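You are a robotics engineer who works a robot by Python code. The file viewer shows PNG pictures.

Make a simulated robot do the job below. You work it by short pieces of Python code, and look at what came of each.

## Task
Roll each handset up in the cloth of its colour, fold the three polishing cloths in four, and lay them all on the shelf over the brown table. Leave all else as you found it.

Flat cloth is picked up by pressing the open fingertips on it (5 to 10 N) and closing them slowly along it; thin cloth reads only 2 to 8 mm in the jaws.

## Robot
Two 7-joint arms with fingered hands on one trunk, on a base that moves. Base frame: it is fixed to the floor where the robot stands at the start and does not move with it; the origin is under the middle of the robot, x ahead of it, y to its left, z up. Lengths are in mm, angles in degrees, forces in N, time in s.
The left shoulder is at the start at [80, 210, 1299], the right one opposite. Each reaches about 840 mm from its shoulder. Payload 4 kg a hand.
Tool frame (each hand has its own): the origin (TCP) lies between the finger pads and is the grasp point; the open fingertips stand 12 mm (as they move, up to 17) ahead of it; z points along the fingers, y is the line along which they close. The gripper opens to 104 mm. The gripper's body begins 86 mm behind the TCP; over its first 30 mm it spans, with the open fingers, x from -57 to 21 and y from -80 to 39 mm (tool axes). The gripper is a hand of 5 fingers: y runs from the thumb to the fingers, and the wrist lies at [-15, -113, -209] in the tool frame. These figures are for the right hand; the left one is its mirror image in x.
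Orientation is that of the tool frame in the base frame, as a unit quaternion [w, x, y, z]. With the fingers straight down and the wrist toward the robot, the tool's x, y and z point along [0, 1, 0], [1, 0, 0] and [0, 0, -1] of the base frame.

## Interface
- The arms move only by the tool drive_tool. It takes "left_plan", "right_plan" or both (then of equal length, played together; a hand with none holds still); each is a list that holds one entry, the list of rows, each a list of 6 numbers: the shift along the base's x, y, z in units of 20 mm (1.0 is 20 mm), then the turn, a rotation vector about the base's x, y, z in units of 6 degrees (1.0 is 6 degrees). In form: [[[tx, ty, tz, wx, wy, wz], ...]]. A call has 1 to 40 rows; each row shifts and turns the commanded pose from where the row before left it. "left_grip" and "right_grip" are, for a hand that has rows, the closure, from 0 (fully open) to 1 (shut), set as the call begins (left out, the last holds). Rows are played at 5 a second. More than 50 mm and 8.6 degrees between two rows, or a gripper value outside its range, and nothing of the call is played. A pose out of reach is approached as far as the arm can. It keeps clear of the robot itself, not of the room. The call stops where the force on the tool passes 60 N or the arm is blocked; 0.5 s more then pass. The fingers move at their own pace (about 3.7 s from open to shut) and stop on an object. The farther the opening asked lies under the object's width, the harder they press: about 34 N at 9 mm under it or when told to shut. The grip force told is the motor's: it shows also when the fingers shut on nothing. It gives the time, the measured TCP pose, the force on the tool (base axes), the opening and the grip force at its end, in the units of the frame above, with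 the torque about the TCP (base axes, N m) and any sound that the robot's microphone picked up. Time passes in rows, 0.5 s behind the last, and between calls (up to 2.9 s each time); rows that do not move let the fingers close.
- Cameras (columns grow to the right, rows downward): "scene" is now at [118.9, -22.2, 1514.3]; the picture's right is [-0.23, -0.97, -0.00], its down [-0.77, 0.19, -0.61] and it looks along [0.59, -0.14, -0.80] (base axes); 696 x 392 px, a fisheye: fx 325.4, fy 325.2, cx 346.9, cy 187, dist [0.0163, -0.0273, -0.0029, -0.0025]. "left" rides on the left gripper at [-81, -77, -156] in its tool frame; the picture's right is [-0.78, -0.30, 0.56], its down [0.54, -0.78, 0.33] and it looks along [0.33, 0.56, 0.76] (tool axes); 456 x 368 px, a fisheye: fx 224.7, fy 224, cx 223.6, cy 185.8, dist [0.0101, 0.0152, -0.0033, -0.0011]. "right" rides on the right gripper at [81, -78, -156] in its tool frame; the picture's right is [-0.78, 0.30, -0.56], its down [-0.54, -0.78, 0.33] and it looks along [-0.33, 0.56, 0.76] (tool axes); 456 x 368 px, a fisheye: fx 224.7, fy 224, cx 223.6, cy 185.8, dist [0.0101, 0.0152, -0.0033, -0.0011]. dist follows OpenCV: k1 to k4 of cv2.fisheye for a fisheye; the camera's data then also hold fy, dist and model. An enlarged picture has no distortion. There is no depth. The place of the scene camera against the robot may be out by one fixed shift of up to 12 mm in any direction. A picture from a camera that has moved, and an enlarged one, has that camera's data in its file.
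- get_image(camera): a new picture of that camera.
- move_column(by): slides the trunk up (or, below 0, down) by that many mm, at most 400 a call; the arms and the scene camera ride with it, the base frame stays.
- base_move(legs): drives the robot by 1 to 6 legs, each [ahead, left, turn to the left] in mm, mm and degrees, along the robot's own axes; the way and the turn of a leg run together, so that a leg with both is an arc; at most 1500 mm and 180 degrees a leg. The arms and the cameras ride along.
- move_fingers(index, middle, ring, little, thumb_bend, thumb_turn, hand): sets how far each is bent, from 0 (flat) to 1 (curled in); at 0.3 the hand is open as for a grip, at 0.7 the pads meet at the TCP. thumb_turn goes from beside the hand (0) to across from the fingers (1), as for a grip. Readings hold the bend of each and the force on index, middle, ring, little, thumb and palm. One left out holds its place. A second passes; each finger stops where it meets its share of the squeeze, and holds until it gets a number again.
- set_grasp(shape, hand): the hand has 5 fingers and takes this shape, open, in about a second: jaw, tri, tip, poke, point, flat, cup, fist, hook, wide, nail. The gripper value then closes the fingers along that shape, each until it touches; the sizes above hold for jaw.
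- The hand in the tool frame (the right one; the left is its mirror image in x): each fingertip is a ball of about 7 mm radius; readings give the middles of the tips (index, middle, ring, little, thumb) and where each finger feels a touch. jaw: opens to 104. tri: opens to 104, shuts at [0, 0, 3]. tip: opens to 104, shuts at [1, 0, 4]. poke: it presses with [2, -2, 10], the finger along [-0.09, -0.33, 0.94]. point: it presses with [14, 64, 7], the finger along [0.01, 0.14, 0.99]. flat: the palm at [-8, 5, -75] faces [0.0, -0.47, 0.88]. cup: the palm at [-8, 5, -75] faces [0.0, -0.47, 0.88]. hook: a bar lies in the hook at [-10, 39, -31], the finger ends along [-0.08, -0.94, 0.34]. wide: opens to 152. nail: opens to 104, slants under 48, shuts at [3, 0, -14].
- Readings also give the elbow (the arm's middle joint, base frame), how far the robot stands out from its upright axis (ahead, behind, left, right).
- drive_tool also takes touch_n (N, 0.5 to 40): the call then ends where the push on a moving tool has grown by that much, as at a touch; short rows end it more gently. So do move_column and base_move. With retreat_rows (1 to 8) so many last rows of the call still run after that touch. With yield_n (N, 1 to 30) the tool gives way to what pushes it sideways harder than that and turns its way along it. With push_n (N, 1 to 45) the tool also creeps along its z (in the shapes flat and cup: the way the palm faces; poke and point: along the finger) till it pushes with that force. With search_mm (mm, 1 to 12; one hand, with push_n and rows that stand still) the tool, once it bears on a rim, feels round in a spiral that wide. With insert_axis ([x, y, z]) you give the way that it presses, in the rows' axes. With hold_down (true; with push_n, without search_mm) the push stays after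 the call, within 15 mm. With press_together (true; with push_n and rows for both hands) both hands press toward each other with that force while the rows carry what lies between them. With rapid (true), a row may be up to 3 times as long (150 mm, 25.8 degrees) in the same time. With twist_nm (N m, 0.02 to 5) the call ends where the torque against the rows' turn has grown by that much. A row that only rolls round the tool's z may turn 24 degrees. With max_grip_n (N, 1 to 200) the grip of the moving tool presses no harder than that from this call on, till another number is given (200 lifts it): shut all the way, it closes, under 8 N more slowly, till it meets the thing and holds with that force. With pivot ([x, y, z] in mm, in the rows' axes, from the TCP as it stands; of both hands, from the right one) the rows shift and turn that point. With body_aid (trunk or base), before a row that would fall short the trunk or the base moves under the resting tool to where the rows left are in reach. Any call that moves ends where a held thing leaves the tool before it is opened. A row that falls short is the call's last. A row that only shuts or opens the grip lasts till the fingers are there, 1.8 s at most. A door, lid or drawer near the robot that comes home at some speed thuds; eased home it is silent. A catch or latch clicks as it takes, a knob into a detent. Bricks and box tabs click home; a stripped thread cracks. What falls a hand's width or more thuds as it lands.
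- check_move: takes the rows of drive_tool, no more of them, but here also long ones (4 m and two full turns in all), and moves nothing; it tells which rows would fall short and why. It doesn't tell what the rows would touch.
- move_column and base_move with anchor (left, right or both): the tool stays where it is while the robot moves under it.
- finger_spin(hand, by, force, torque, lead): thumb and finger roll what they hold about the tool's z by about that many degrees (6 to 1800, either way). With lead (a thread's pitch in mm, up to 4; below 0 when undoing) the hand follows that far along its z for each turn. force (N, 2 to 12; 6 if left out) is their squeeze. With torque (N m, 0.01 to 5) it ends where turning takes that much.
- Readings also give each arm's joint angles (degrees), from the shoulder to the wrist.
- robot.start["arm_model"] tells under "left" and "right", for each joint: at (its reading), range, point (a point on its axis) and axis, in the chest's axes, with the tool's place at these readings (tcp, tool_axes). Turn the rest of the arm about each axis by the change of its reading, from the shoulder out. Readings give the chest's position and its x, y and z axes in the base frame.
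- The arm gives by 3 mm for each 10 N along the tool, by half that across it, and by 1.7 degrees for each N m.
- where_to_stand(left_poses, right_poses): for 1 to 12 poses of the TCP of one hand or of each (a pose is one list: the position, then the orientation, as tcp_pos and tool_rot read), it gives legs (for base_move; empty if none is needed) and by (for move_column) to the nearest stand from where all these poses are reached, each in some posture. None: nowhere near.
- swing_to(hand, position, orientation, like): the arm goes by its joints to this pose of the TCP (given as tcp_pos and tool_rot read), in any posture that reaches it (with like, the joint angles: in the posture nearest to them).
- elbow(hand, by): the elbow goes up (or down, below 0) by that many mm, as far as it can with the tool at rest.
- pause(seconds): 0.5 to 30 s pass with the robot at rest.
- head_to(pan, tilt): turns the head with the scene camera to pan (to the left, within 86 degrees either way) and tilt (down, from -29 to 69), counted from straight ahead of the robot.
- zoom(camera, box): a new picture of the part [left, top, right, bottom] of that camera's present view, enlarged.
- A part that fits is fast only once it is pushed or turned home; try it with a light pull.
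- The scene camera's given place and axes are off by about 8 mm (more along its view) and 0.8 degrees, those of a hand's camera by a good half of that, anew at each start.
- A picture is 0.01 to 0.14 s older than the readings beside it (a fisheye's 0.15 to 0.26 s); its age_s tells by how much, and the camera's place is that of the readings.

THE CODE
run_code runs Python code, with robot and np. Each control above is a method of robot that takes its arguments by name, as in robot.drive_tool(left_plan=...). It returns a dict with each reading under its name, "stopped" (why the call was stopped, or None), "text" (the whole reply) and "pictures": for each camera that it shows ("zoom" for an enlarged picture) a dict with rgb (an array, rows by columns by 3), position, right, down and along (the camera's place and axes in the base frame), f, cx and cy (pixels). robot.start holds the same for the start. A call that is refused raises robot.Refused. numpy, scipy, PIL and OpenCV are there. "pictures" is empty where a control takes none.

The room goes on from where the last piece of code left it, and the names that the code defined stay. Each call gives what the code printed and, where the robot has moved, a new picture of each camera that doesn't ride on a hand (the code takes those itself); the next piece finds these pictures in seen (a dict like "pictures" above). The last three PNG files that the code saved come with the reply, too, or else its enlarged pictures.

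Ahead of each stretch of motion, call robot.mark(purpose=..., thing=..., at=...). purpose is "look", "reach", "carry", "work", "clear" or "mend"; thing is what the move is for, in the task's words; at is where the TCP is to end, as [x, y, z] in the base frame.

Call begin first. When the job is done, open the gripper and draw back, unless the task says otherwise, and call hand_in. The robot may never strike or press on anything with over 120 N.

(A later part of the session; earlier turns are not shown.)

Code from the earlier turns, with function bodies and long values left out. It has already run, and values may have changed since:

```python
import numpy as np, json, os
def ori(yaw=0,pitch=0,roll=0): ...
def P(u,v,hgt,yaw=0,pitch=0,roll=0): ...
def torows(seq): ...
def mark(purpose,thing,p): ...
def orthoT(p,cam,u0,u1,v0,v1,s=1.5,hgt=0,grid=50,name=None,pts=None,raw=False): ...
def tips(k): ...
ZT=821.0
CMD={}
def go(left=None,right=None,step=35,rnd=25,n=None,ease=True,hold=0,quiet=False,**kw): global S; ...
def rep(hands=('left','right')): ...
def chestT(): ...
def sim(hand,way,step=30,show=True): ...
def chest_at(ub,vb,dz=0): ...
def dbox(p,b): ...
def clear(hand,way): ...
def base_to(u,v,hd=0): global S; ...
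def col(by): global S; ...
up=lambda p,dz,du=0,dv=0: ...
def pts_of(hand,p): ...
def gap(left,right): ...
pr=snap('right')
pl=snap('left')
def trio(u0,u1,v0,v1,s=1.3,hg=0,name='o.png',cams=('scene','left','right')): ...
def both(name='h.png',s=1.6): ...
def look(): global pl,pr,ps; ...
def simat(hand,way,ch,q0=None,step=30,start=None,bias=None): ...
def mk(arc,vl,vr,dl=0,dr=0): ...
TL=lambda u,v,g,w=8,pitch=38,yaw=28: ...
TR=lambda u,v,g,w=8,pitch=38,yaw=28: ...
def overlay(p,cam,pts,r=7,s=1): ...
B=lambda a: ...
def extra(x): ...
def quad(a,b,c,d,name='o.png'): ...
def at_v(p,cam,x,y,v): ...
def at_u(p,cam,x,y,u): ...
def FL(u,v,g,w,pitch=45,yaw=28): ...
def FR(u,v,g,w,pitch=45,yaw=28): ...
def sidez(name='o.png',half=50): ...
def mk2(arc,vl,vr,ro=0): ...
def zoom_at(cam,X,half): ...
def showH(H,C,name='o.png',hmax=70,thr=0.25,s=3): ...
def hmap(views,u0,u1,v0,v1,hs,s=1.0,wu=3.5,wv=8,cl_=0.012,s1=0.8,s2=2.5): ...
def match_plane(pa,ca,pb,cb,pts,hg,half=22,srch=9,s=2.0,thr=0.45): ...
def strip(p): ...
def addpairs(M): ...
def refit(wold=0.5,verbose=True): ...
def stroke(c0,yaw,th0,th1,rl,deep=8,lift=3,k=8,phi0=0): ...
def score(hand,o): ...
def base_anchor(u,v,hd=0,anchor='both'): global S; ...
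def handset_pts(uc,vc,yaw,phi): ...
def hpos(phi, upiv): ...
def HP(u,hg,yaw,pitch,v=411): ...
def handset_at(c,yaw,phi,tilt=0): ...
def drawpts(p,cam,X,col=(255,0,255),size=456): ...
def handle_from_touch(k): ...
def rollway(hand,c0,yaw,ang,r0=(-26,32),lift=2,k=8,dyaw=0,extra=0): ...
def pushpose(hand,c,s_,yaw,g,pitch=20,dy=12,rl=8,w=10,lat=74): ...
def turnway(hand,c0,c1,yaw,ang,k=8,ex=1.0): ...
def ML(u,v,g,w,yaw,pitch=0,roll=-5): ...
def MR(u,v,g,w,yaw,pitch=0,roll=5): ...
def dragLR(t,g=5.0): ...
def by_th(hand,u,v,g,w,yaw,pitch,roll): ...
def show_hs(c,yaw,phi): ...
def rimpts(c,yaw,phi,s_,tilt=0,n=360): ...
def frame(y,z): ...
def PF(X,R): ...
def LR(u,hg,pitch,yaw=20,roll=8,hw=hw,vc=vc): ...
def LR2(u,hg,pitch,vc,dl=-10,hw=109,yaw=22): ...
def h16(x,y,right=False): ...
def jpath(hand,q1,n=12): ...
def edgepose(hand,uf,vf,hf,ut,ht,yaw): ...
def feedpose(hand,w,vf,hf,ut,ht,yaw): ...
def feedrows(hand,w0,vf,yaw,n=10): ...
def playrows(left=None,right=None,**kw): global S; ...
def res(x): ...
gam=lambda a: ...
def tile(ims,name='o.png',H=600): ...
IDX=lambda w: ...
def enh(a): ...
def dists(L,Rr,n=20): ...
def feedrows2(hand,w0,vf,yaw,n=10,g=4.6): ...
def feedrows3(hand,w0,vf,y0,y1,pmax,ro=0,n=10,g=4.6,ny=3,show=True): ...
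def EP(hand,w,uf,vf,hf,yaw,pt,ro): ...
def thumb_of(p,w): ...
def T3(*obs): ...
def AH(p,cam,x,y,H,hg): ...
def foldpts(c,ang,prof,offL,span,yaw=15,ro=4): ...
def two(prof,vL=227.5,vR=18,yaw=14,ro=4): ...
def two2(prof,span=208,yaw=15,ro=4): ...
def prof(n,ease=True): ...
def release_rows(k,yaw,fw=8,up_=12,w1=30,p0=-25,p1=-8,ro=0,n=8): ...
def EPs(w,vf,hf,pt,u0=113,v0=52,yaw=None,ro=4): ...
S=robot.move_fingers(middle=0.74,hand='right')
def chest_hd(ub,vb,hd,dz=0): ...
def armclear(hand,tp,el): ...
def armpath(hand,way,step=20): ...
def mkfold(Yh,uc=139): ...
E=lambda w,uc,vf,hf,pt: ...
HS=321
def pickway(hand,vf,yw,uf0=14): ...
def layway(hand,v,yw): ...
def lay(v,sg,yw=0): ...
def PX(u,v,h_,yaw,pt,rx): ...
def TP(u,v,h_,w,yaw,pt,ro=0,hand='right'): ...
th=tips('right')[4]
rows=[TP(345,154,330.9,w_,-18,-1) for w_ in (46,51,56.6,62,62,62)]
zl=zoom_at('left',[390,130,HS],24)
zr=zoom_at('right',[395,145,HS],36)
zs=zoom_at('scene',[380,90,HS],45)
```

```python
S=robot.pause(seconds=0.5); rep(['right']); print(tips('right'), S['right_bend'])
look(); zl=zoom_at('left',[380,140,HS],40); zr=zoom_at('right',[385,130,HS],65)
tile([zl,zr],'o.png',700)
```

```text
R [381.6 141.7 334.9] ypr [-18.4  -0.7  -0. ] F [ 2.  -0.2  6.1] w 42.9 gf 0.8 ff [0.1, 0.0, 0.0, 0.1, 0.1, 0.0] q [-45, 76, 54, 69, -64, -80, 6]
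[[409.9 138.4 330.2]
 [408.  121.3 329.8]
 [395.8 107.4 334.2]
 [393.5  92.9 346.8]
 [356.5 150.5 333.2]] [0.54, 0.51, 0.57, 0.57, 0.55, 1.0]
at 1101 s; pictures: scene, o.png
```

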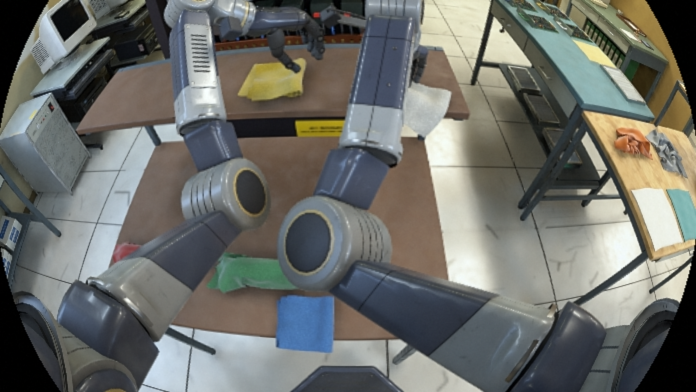

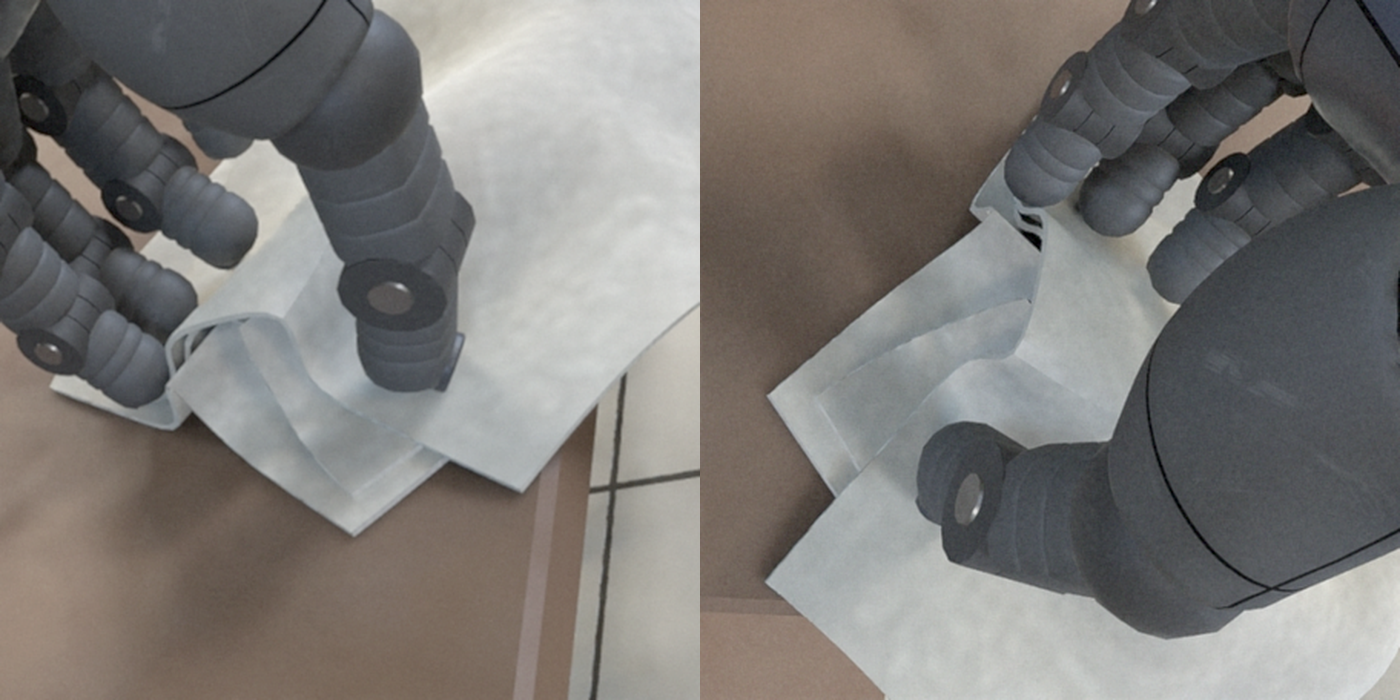

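```python
rows=[]
ws=[43,48,53.6,59,65,70,75,76,76,76,76,76]
pts=[-5,-7,-7,-7,-7,-7,-7,-7,-7,-7,-7,-7]
ds=[0,2,6,11,17,23,29,35,40,44,46,46]
for w_,pt_,d_ in zip(ws,pts,ds):
    rows.append(EP('right',w_,407+d_*0.98,121-d_*0.15,328.8,-18+d_*0.15,pt_,0))
sim('right',rows[1::3])
mark('mend','grey polishing cloth',rows[-1])
playrows(right=rows,right_grip=1-76/104)
print(tips('right'))
look(); zl=zoom_at('left',[410,130,HS],45); zr=zoom_at('right',[415,130,HS],70)
tile([zl,zr],'o.png',700)
```

```text
end [-35.  82.  56.  54. -62. -81.   0.   0.] min [-44.  75.  54.  54. -65. -83.   0.   0.] max [-35.  82.  56.  68. -62. -80.   5.   0.] elbow [ 54.5 204.8 441.5]
R [410.1 133.4 339.8] ypr [-11.5  -6.9   0. ] F [-2.3 -0.8  6.9] w 74.1 gf 0.1 ff [0.0, 0.1, 0.1, 0.0, 0.0, 0.0] q [-35, 82, 55, 54, -62, -82, 1]
[[455.  131.5 330.4]
 [451.  114.3 330.3]
 [448.6  97.3 333.9]
 [446.6  83.1 347.4]
 [365.2 142.5 343.4]]
at 1104 s; pictures: scene, o.png
```

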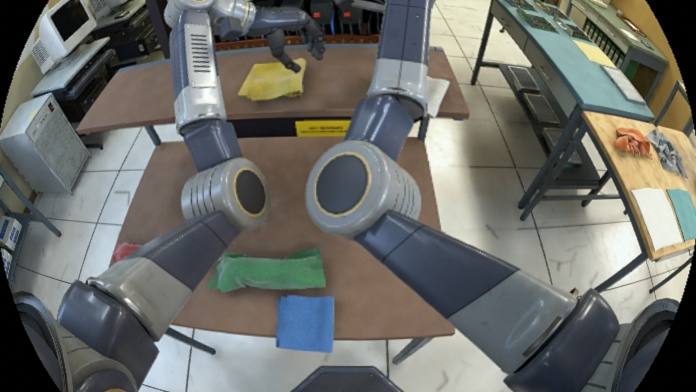

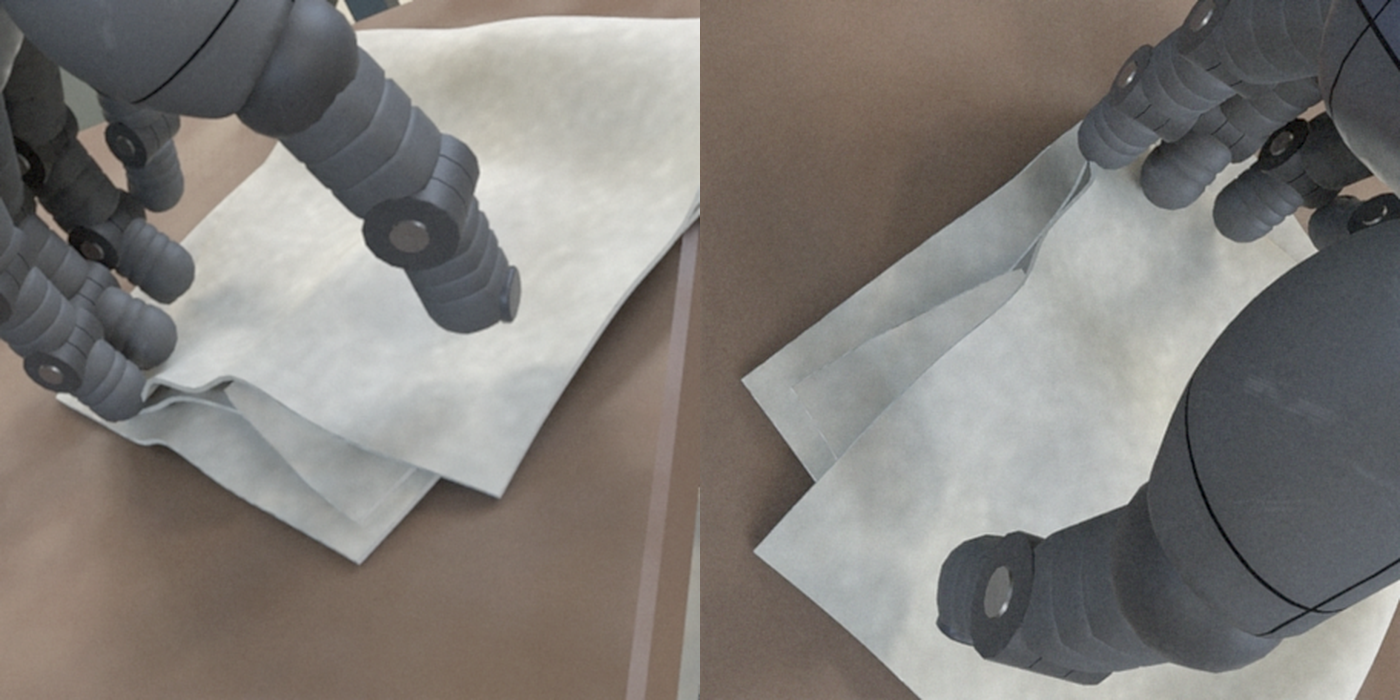

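```python
zs=zoom_at('scene',[400,90,HS],45)
a=orthoT(pl,'left',280,520,-10,230,2.6,HS+2,20); b=orthoT(pr,'right',280,520,-10,230,2.6,HS+2,20); c=orthoT(zs,'scene',280,520,-10,230,2.6,HS+2,20)
tile([a,b,c],'o2.png',624)
for o in [((360,563),(742,379)),((360,527),(790,390)),((500,497),(754,551))]:
    print(T3((zl,'left',*o[0],700),(zr,'right',o[1][0]-700,o[1][1],700)))
both()
```

```text
(array([388.8, 186.1, 321.6]), array([0.1, 0.1]))
(array([389.2, 178.5, 323.4]), array([0.5, 0.5]))
(array([363.5, 175.9, 322.1]), array([0.2, 0.2]))
at 1104 s; pictures: o2.png, h.png
```

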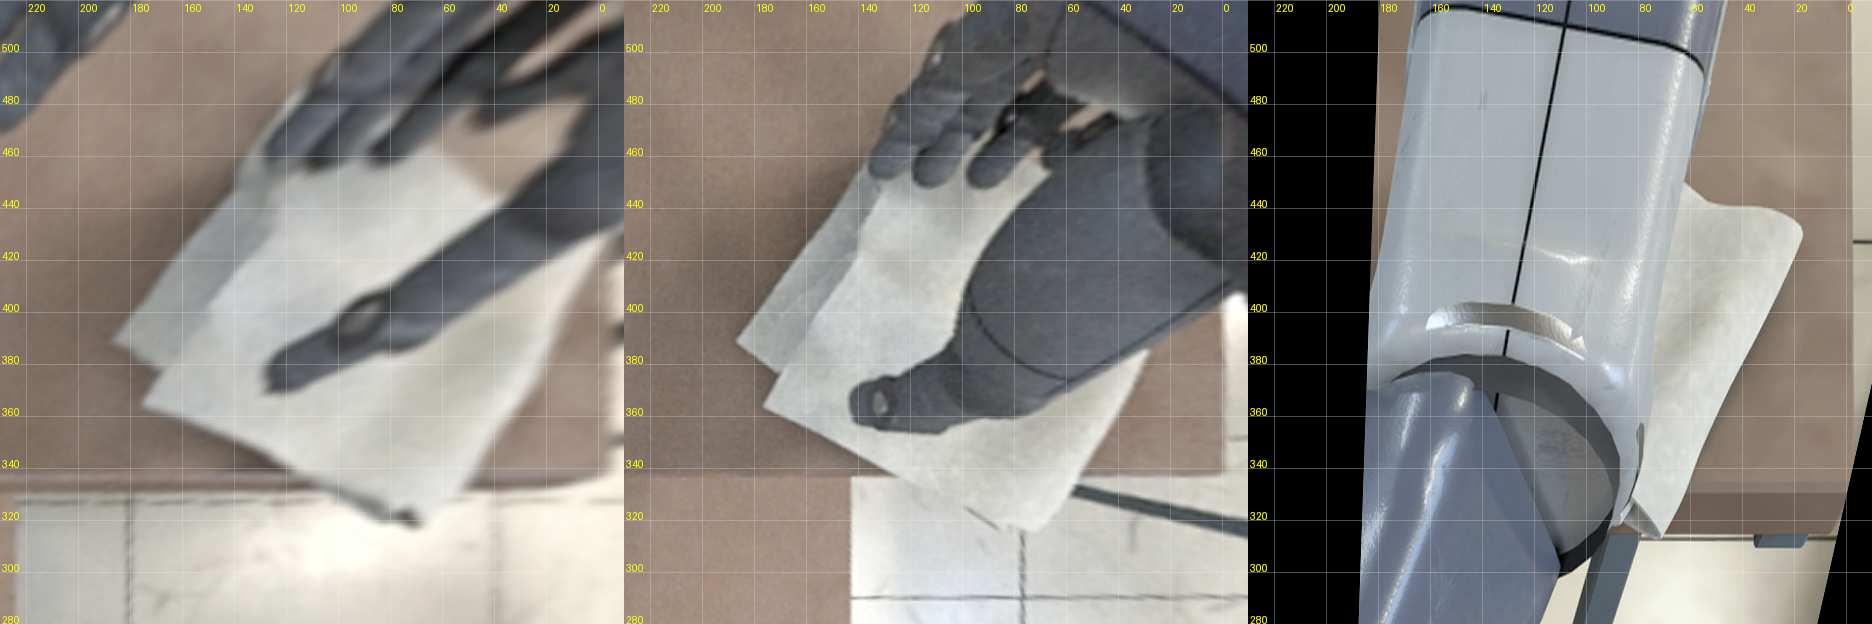

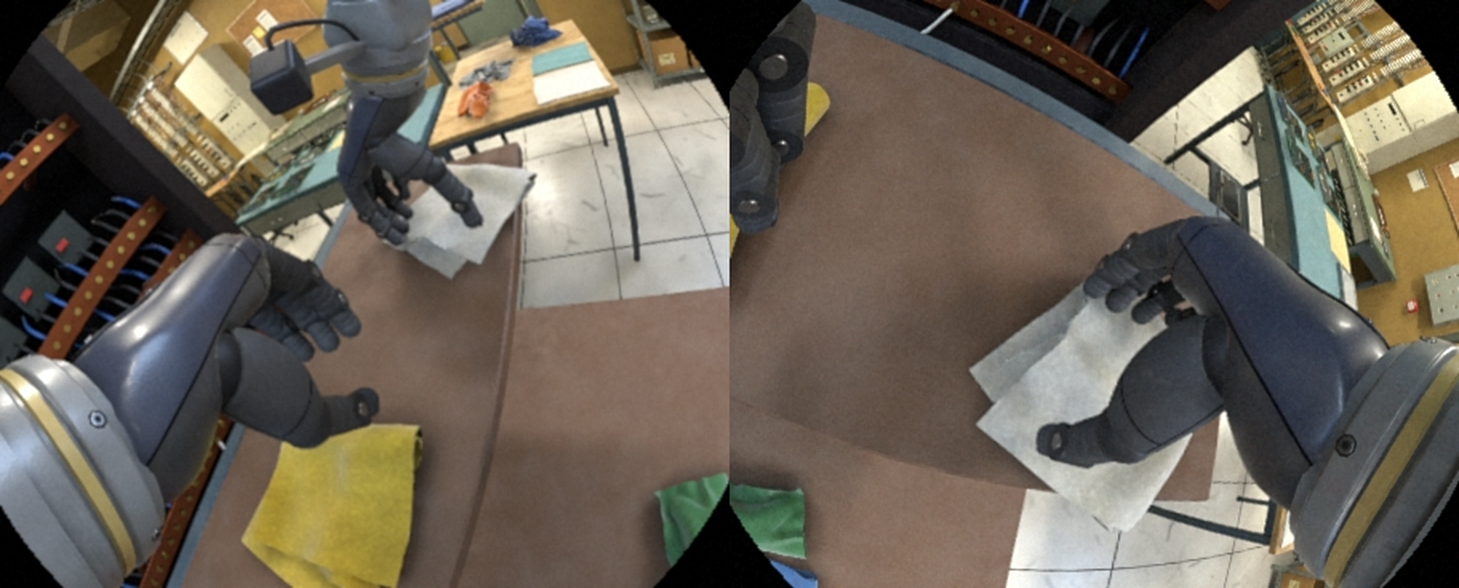

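```python
rows=[]
for f_ in (0.06,0.16,0.28,0.41,0.54,0.67,0.79,0.9,0.97,1,1):
    rows.append(EP('right',75,453+42*f_,114+10*f_,329.2,-11.3+20*f_,-7+3.5*min(1,f_*2),0))
sim('right',rows[1::3]); gap([CMD['left']],rows[1::3])
r=robot.check_move(right_plan=[torows([CMD['right']]+rows)]); print(r['text'])
```

```text
end [-27.  84.  58.  45. -51. -76. -20.   0.] min [-35.  82.  55.  45. -61. -82. -20.   0.] max [-27.  84.  58.  53. -51. -76.   0.   0.] elbow [ 78.  172.8 453.6]
hand gap min 48 at 0 end 70
every row is in reach
right fingertips at the last pose, as now bent (base frame): [[619.0, -391.0, 1149.0], [603.0, -393.0, 1149.0], [585.0, -395.0, 1153.0], [571.0, -397.0, 1166.0], [604.0, -301.0, 1156.0]]
at 1104 s; pictures: scene
```

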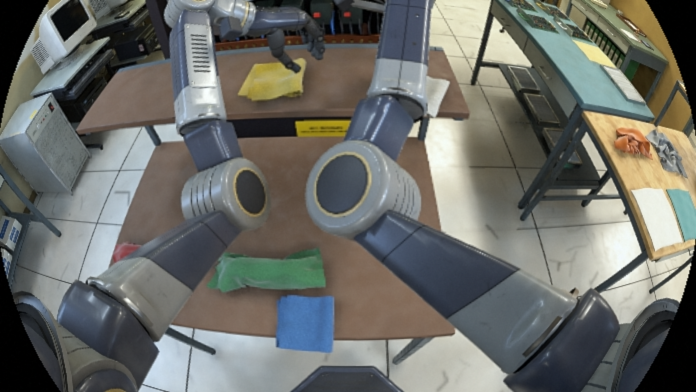

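```python
mark('mend','grey polishing cloth',rows[-1])
playrows(right=rows)
print(tips('right'))
look(); zl=zoom_at('left',[440,130,HS],42); zr=zoom_at('right',[440,130,HS],80)
tile([zl,zr],'o.png',700)
zs=zoom_at('scene',[430,90,HS],45)
a=orthoT(pl,'left',310,550,-10,230,2.6,HS+2,20); b=orthoT(pr,'right',310,550,-10,230,2.6,HS+2,20); c=orthoT(zs,'scene',310,550,-10,230,2.6,HS+2,20)
tile([a,b,c],'o2.png',624)
```

```text
R [449.2 128.2 337.5] ypr [ 8.4 -3.4 -0.1] F [-4.5  0.2  4.6] w 73.7 gf 0.1 ff [0.1, 0.1, 0.0, 0.0, 0.1, 0.1] q [-28, 85, 59, 46, -52, -76, -20]
[[492.1 141.  331.7]
 [495.2 123.4 330.8]
 [498.  107.4 334.4]
 [501.4  93.5 347.8]
 [403.8 121.5 338.3]]
at 1106 s; pictures: scene, o.png, o2.png
```

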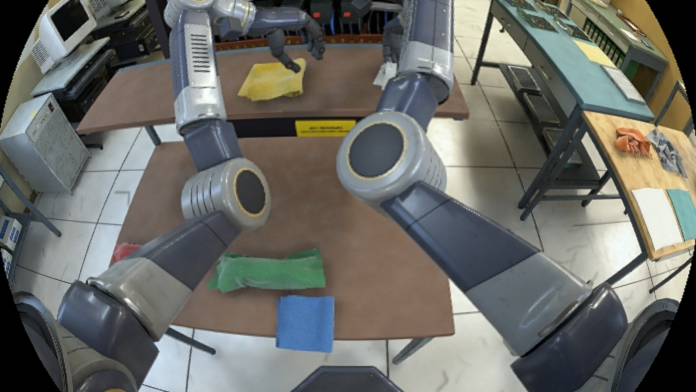

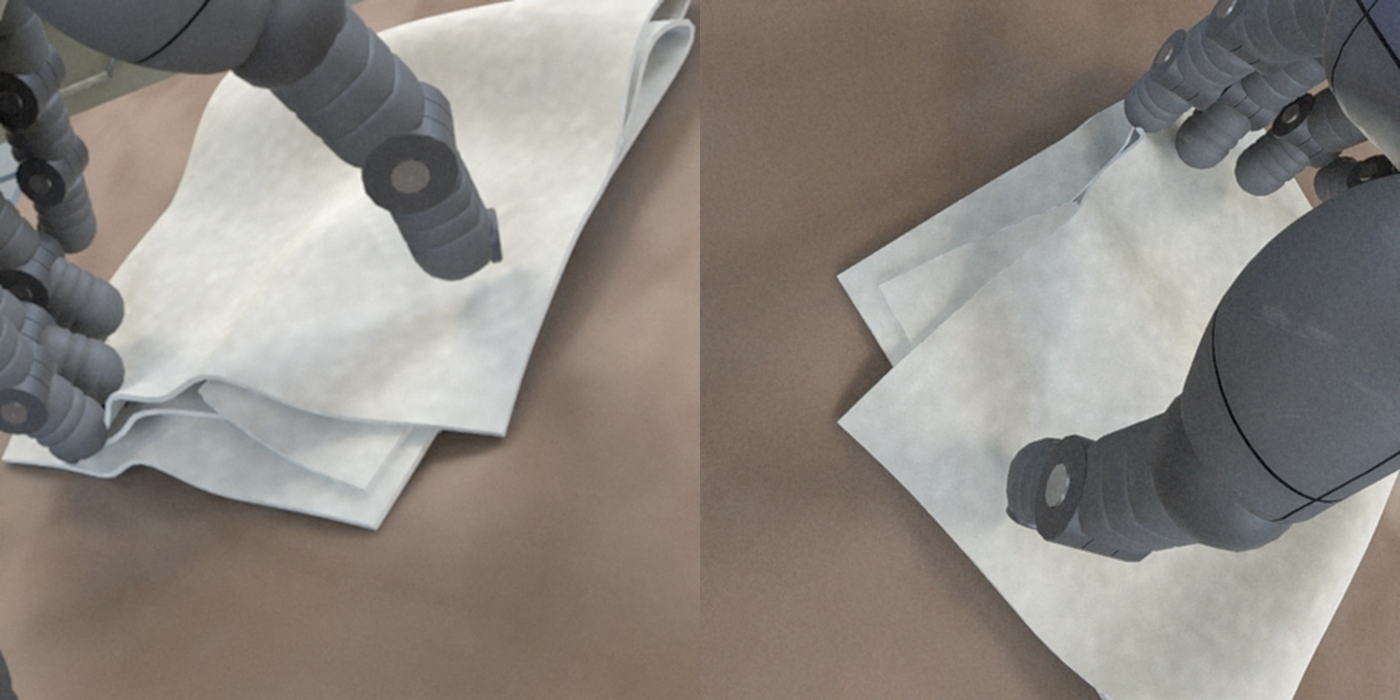

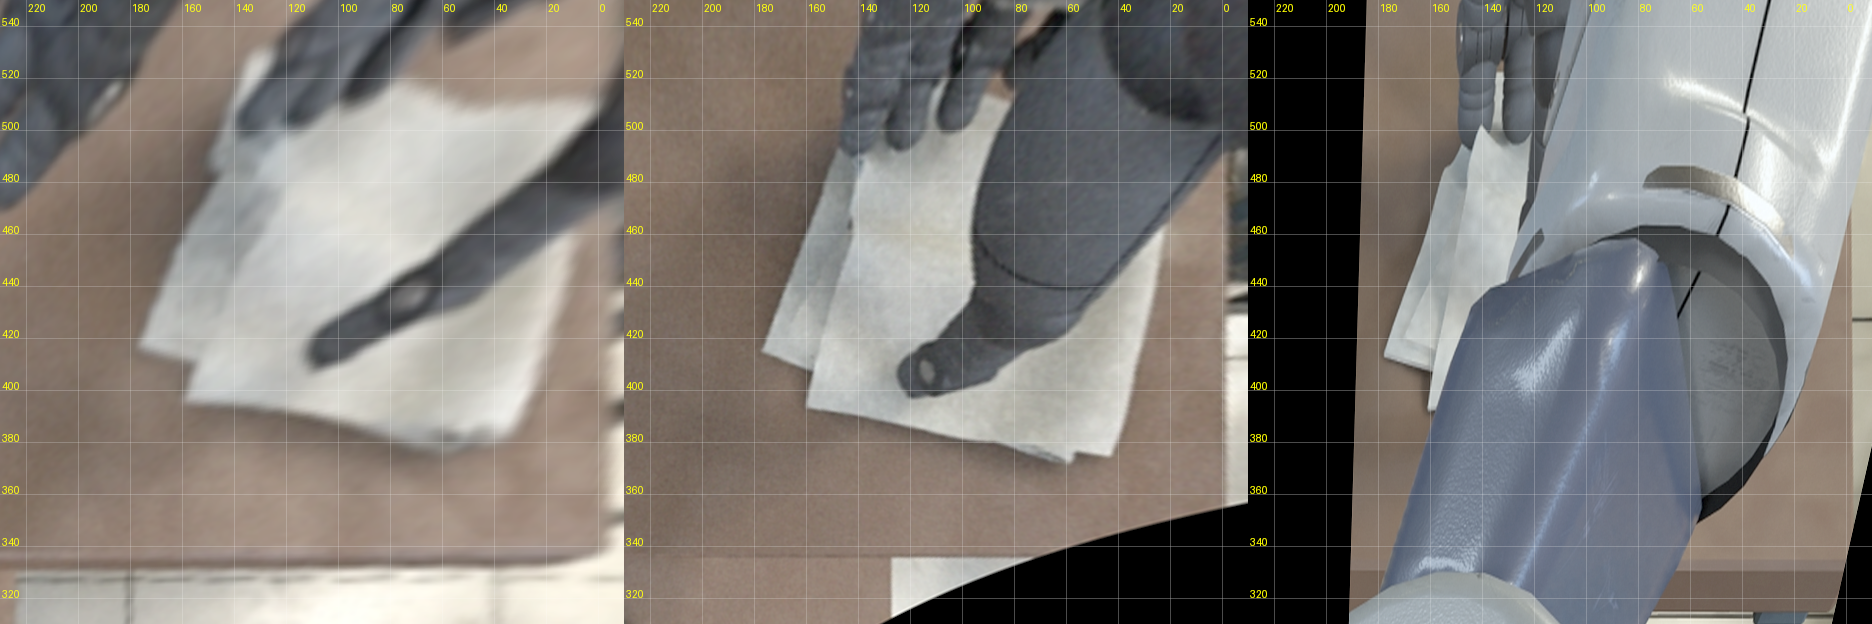

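```python
rows=[EP('right',75,495,124+16*f_,329.2,8.7+4*f_,-3.5,0) for f_ in (0.12,0.35,0.62,0.87,1,1)]
rows+=[EP('right',75,495-du,140,329.2+dh,12.7,-3.5+dp,0) for du,dh,dp in ((0,4,0),(0,12,1),(3,24,3))]
mark('mend','grey polishing cloth',rows[5])
playrows(right=rows)
R1=P(370,165,HS+62,25,18,0)
sim('right',[R1]); gap([CMD['left']],[R1])
mark('clear','grey polishing cloth',R1)
go(right=[R1],step=22,right_grip=1-46/104)
look(); both()
zl=zoom_at('left',[440,110,HS],45); zr=zoom_at('right',[440,110,HS],80)
tile([zl,zr],'o.png',700)
```

```text
R [445.7 140.6 356.1] ypr [12.7 -0.7  0.2] F [-0.3  0.1  0.6] w 74.9 gf 0.0 ff [0.1, 0.0, 0.1, 0.1, 0.0, 0.0] q [-30, 85, 58, 50, -49, -77, -25]
end [-47.  77.  64.  88. -29. -82. -52.   0.] min [-47.  77.  58.  49. -49. -82. -52.   0.] max [-30.  85.  64.  88. -29. -77. -25.   0.] elbow [  7.2 246.3 416.5]
hand gap min 75 at 0 end 76
R [369.  165.4 381.8] ypr [24.8 17.8  0.1] F [ 0.8 -0.3  0.1] w 45.6 gf 0.0 ff [0.0, 0.0, 0.0, 0.0, 0.0, 0.0] q [-48, 77, 64, 88, -29, -82, -52]
at 1110 s; pictures: scene, h.png, o.png
```

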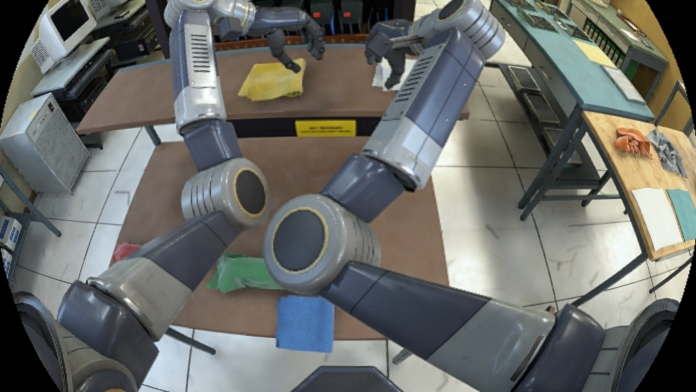

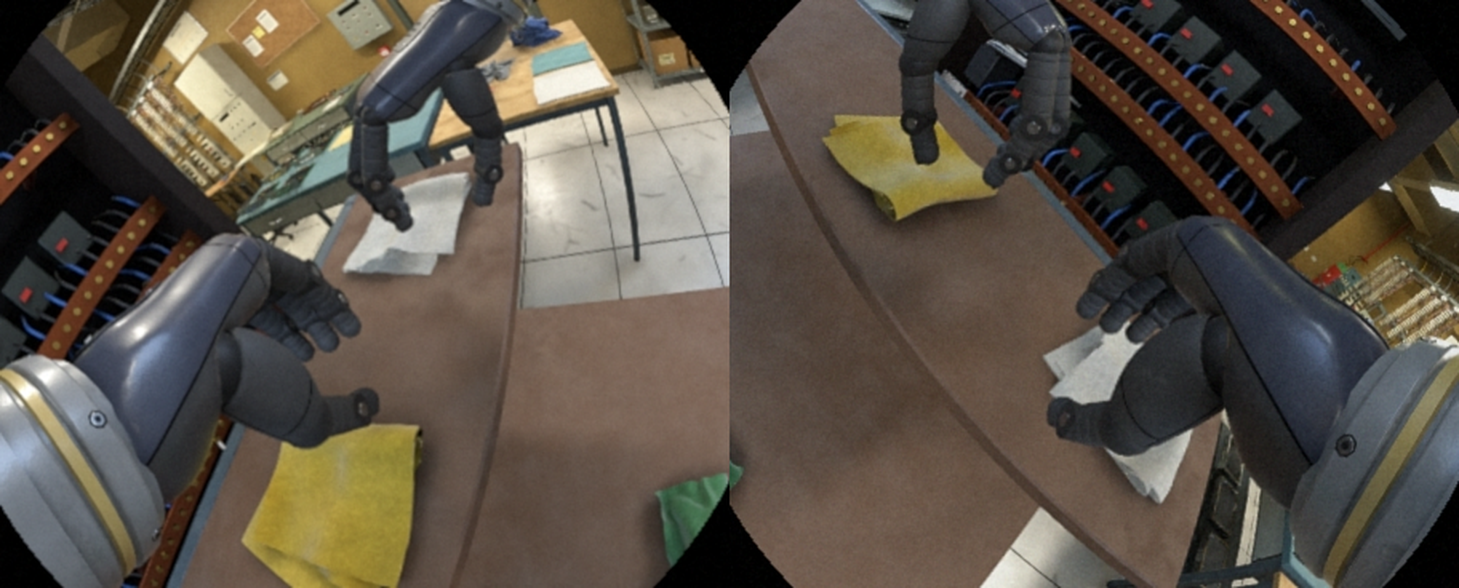

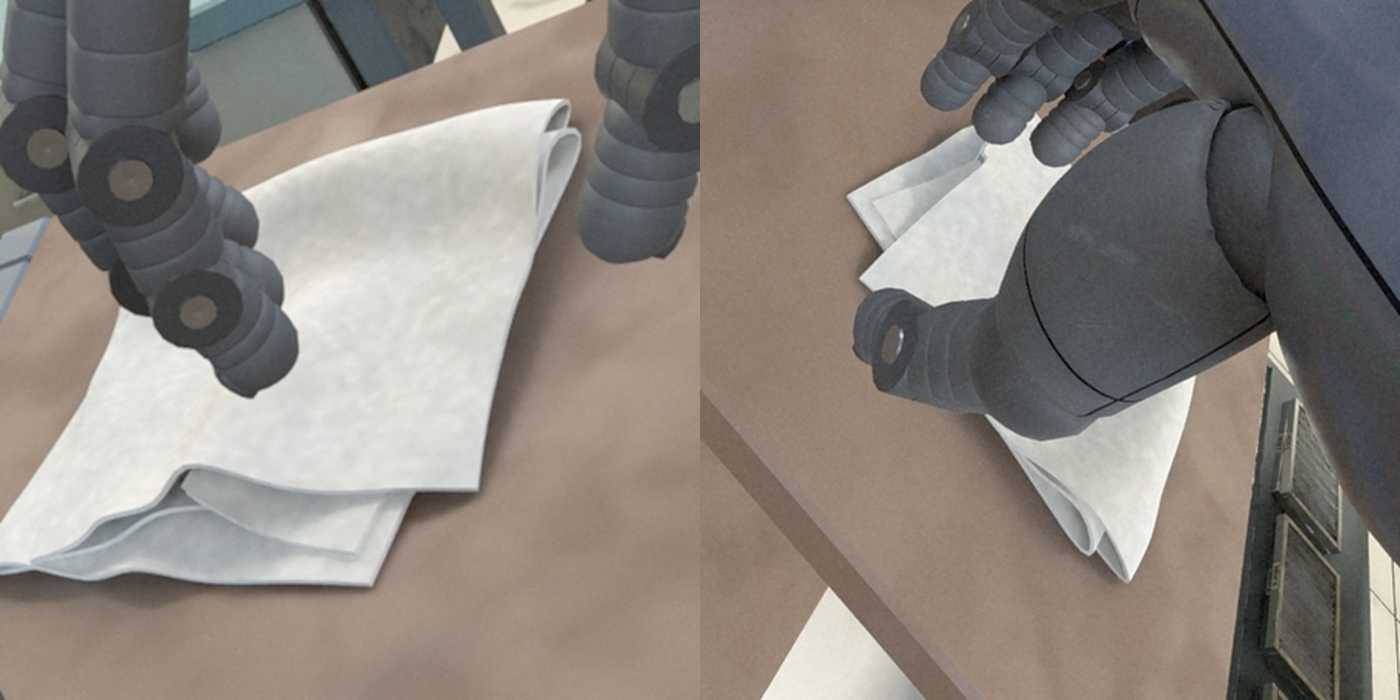

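```python
zl=zoom_at('left',[430,385,HS],75); zr=zoom_at('right',[430,385,HS],62); zs=zoom_at('scene',[430,385,HS],45)
tile([zl,zr,zs],'o.png',620)
a=orthoT(zl,'left',320,540,280,490,2.8,HS+2,20); b=orthoT(zr,'right',320,540,280,490,2.8,HS+2,20); c=orthoT(zs,'scene',320,540,280,490,2.8,HS+2,20)
tile([a,b,c],'o2.png',616)
```

```text
at 1110 s; pictures: o.png, o2.png
```

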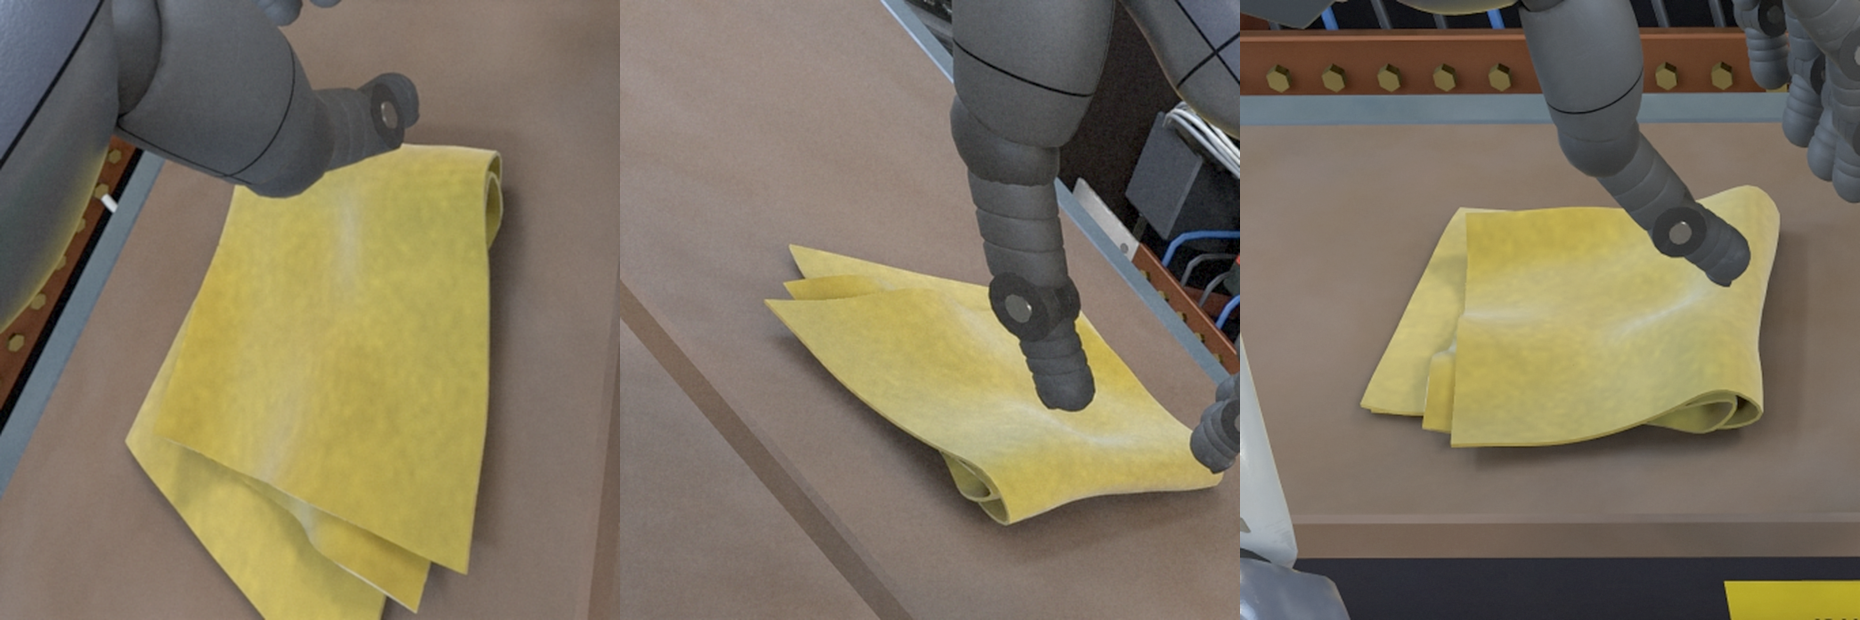

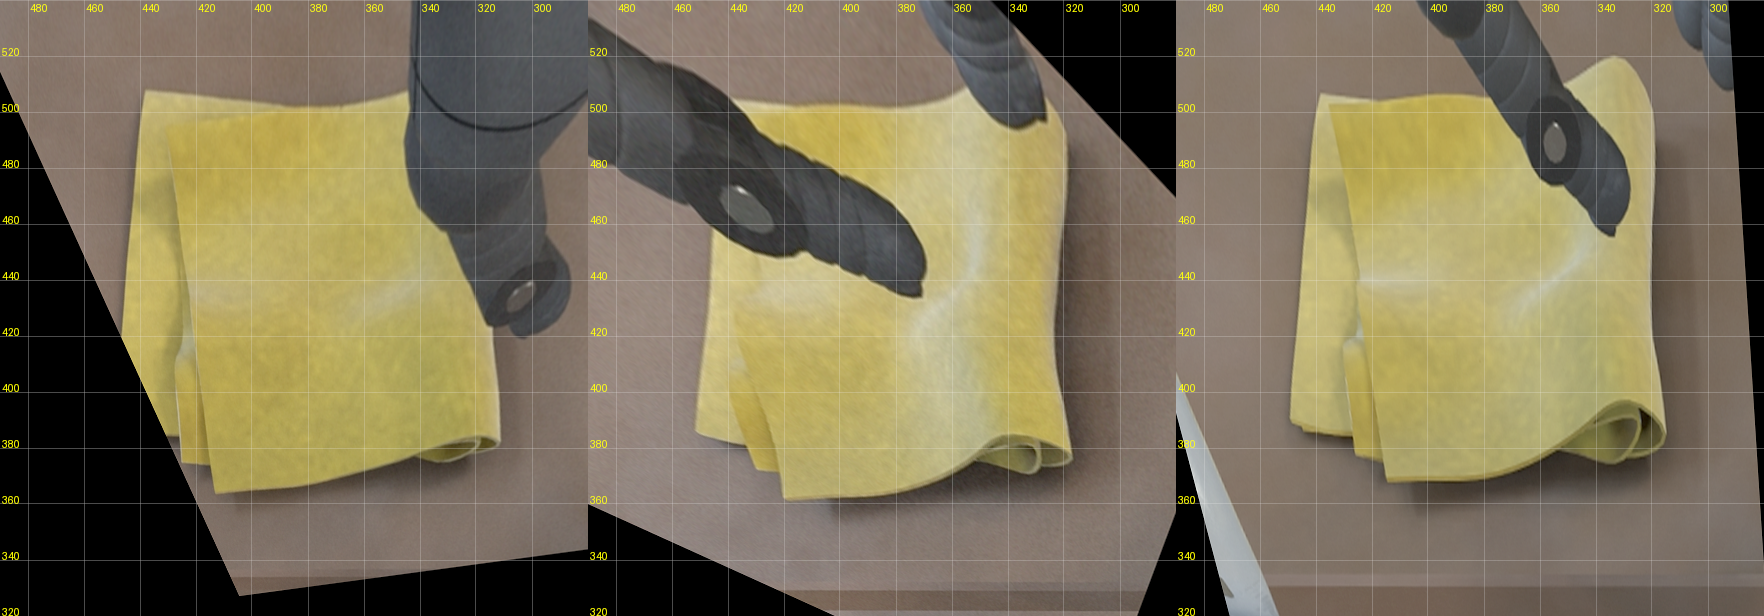

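```python
for hg in (HS+10,HS+14,HS+18,HS+22):
    print(hg-HS, AH(zs,'scene',1722-1240,391,620,hg).round(1), AH(zl,'left',483,185,620,hg).round(1), AH(zr,'right',985-620,462,620,hg).round(1))
print(AH(zs,'scene',1722-1240,432,620,HS).round(1))
way=[TP(390,318,HS+30,30,-52,20,-3),TP(390,322,HS+16,30,-52,20,-3),TP(391,352,HS+14,30,-52,20,-3)]
sim('left',way); gap(way,[CMD['right']]); print(tips('left'))
```

```text
10 [385.5 327.3 331. ] [379.2 325.2 331. ] [380.9 337.9 331. ]
14 [380.1 326.1 335. ] [376.7 326.1 335. ] [377.2 334.3 335. ]
18 [374.7 325.  339. ] [374.2 327.  339. ] [373.6 330.8 339. ]
22 [369.2 323.8 343. ] [371.7 327.9 343. ] [370.  327.2 343. ]
[377.5 327.9 321. ]
end [ -9.  64.  29.  61.  24. -94. -55.   0.] min [-12.  64.  27.  58.  23. -99. -55.   0.] max [ -9.  71.  29.  62.  24. -93. -52.   0.] elbow [ 78.7 392.1 344.5]
hand gap min 76 at 0 end 121
[[397.4 277.7 396.9]
 [411.6 286.8 395.1]
 [426.6 296.2 398.4]
 [437.5 305.8 409.6]
 [380.3 317.1 382.4]]
at 1110 s; pictures: none, as the robot has not moved
```

```python
way=[TP(385,320,HS+34,30,-54,20,-3),TP(385,323,HS+19.5,30,-54,20,-3)]
mark('mend','yellow polishing cloth',way[-1])
go(left=way,step=12,rnd=6)
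look(); zs0=zoom_at('scene',[410,380,HS],35)
e=TP(386,350,HS+16.5,30,-54,20,-3)
go(left=[e],n=7)
print(tips('left')[4])
look(); zs=zoom_at('scene',[410,380,HS],35); zr=zoom_at('right',[430,385,HS],62)
tile([zs0,zs,zr],'o.png',620)
```

```text
L [396.7 306.6 352.1] ypr [-54.2  20.1  -3. ] F [ 0.5 -0.4 -1.7] w 30.0 gf 0.1 ff [0.0, 0.0, 0.0, 0.0, 0.1, 0.0] q [-12, 64, 29, 63, 25, -95, -54]
L [396.8 333.6 349.4] ypr [-54.2  20.1  -3. ] F [ 1.2 -0.2 -1.8] w 30.0 gf 0.0 ff [0.0, 0.0, 0.0, 0.0, 0.1, 0.0] q [-8, 64, 29, 62, 26, -97, -56]
[384.9 349.8 338.8]
at 1114 s; pictures: scene, o.png
```

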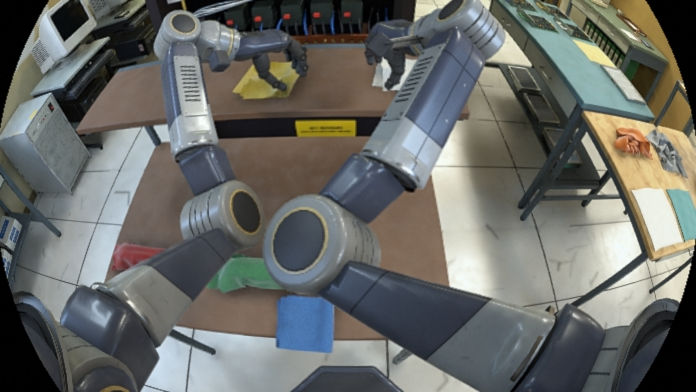

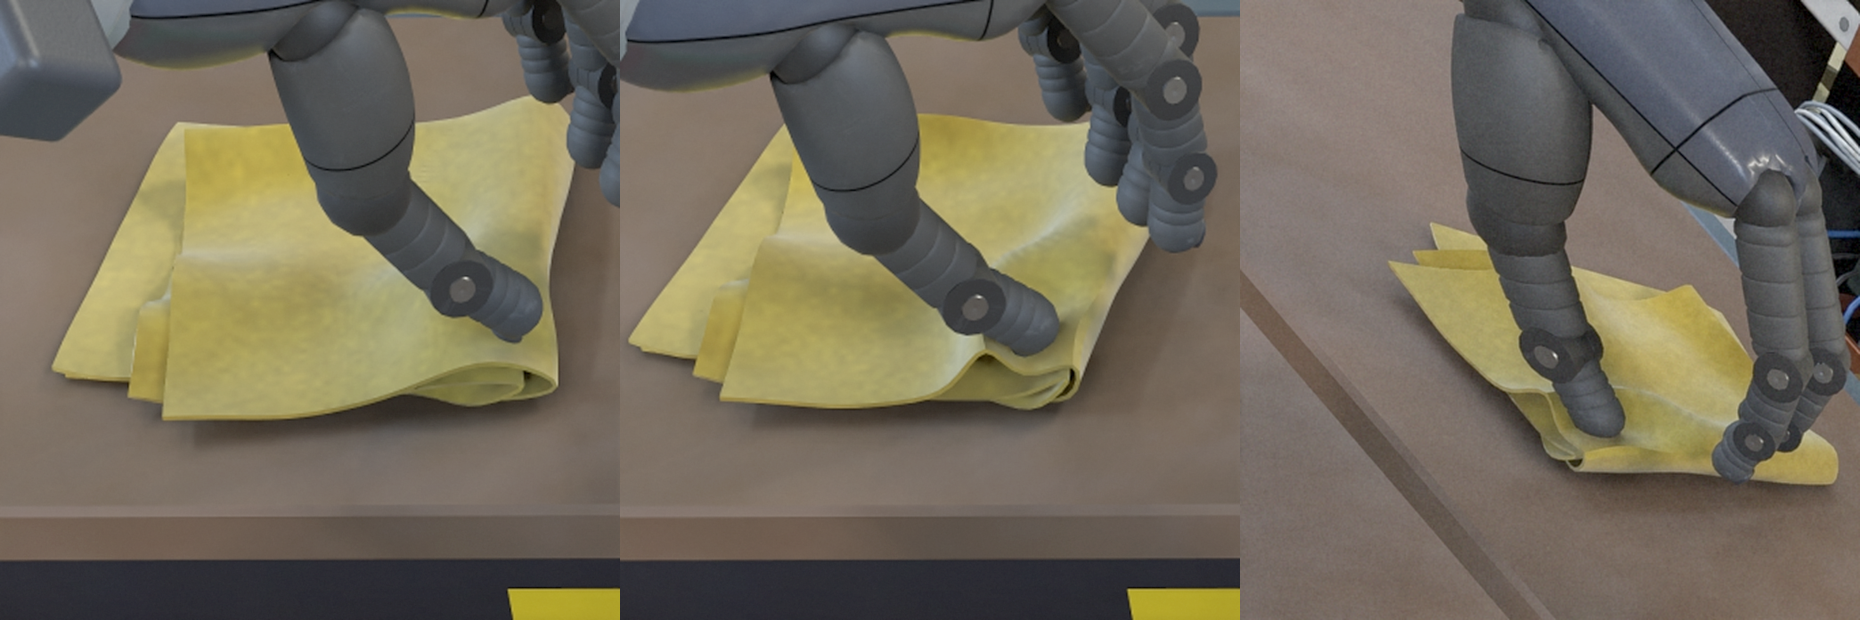

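```python
way=[TP(386,350,HS+30,30,-54,20,-3),TP(372,400,HS+70,30,-40,20,-3)]
sim('left',way)
mark('clear','yellow polishing cloth',way[-1])
go(left=way,step=15,rnd=10)
look(); zs=zoom_at('scene',[430,390,HS],45); zr=zoom_at('right',[430,395,HS],62); zl=zoom_at('left',[430,395,HS],85)
tile([zl,zr,zs],'o.png',620)
a=orthoT(zl,'left',320,540,290,500,2.8,HS+2,20); b=orthoT(zr,'right',320,540,290,500,2.8,HS+2,20); c=orthoT(zs,'scene',320,540,290,500,2.8,HS+2,20)
tile([a,b,c],'o2.png',616)
```

```text
end [ -7.  66.  29.  73.  19. -99. -45.   0.] min [ -8.  64.  29.  61.  19. -99. -56.   0.] max [ -7.  66.  29.  73.  26. -96. -45.   0.] elbow [ 84.5 400.7 352.6]
L [386.8 386.5 402.4] ypr [-40.1  19.9  -3. ] F [ 1.2  0.2 -2.6] w 30.0 gf 0.1 ff [0.0, 0.0, 0.0, 0.0, 0.1, 0.0] q [-6, 66, 28, 74, 20, -100, -44]
at 1116 s; pictures: scene, o.png, o2.png
```

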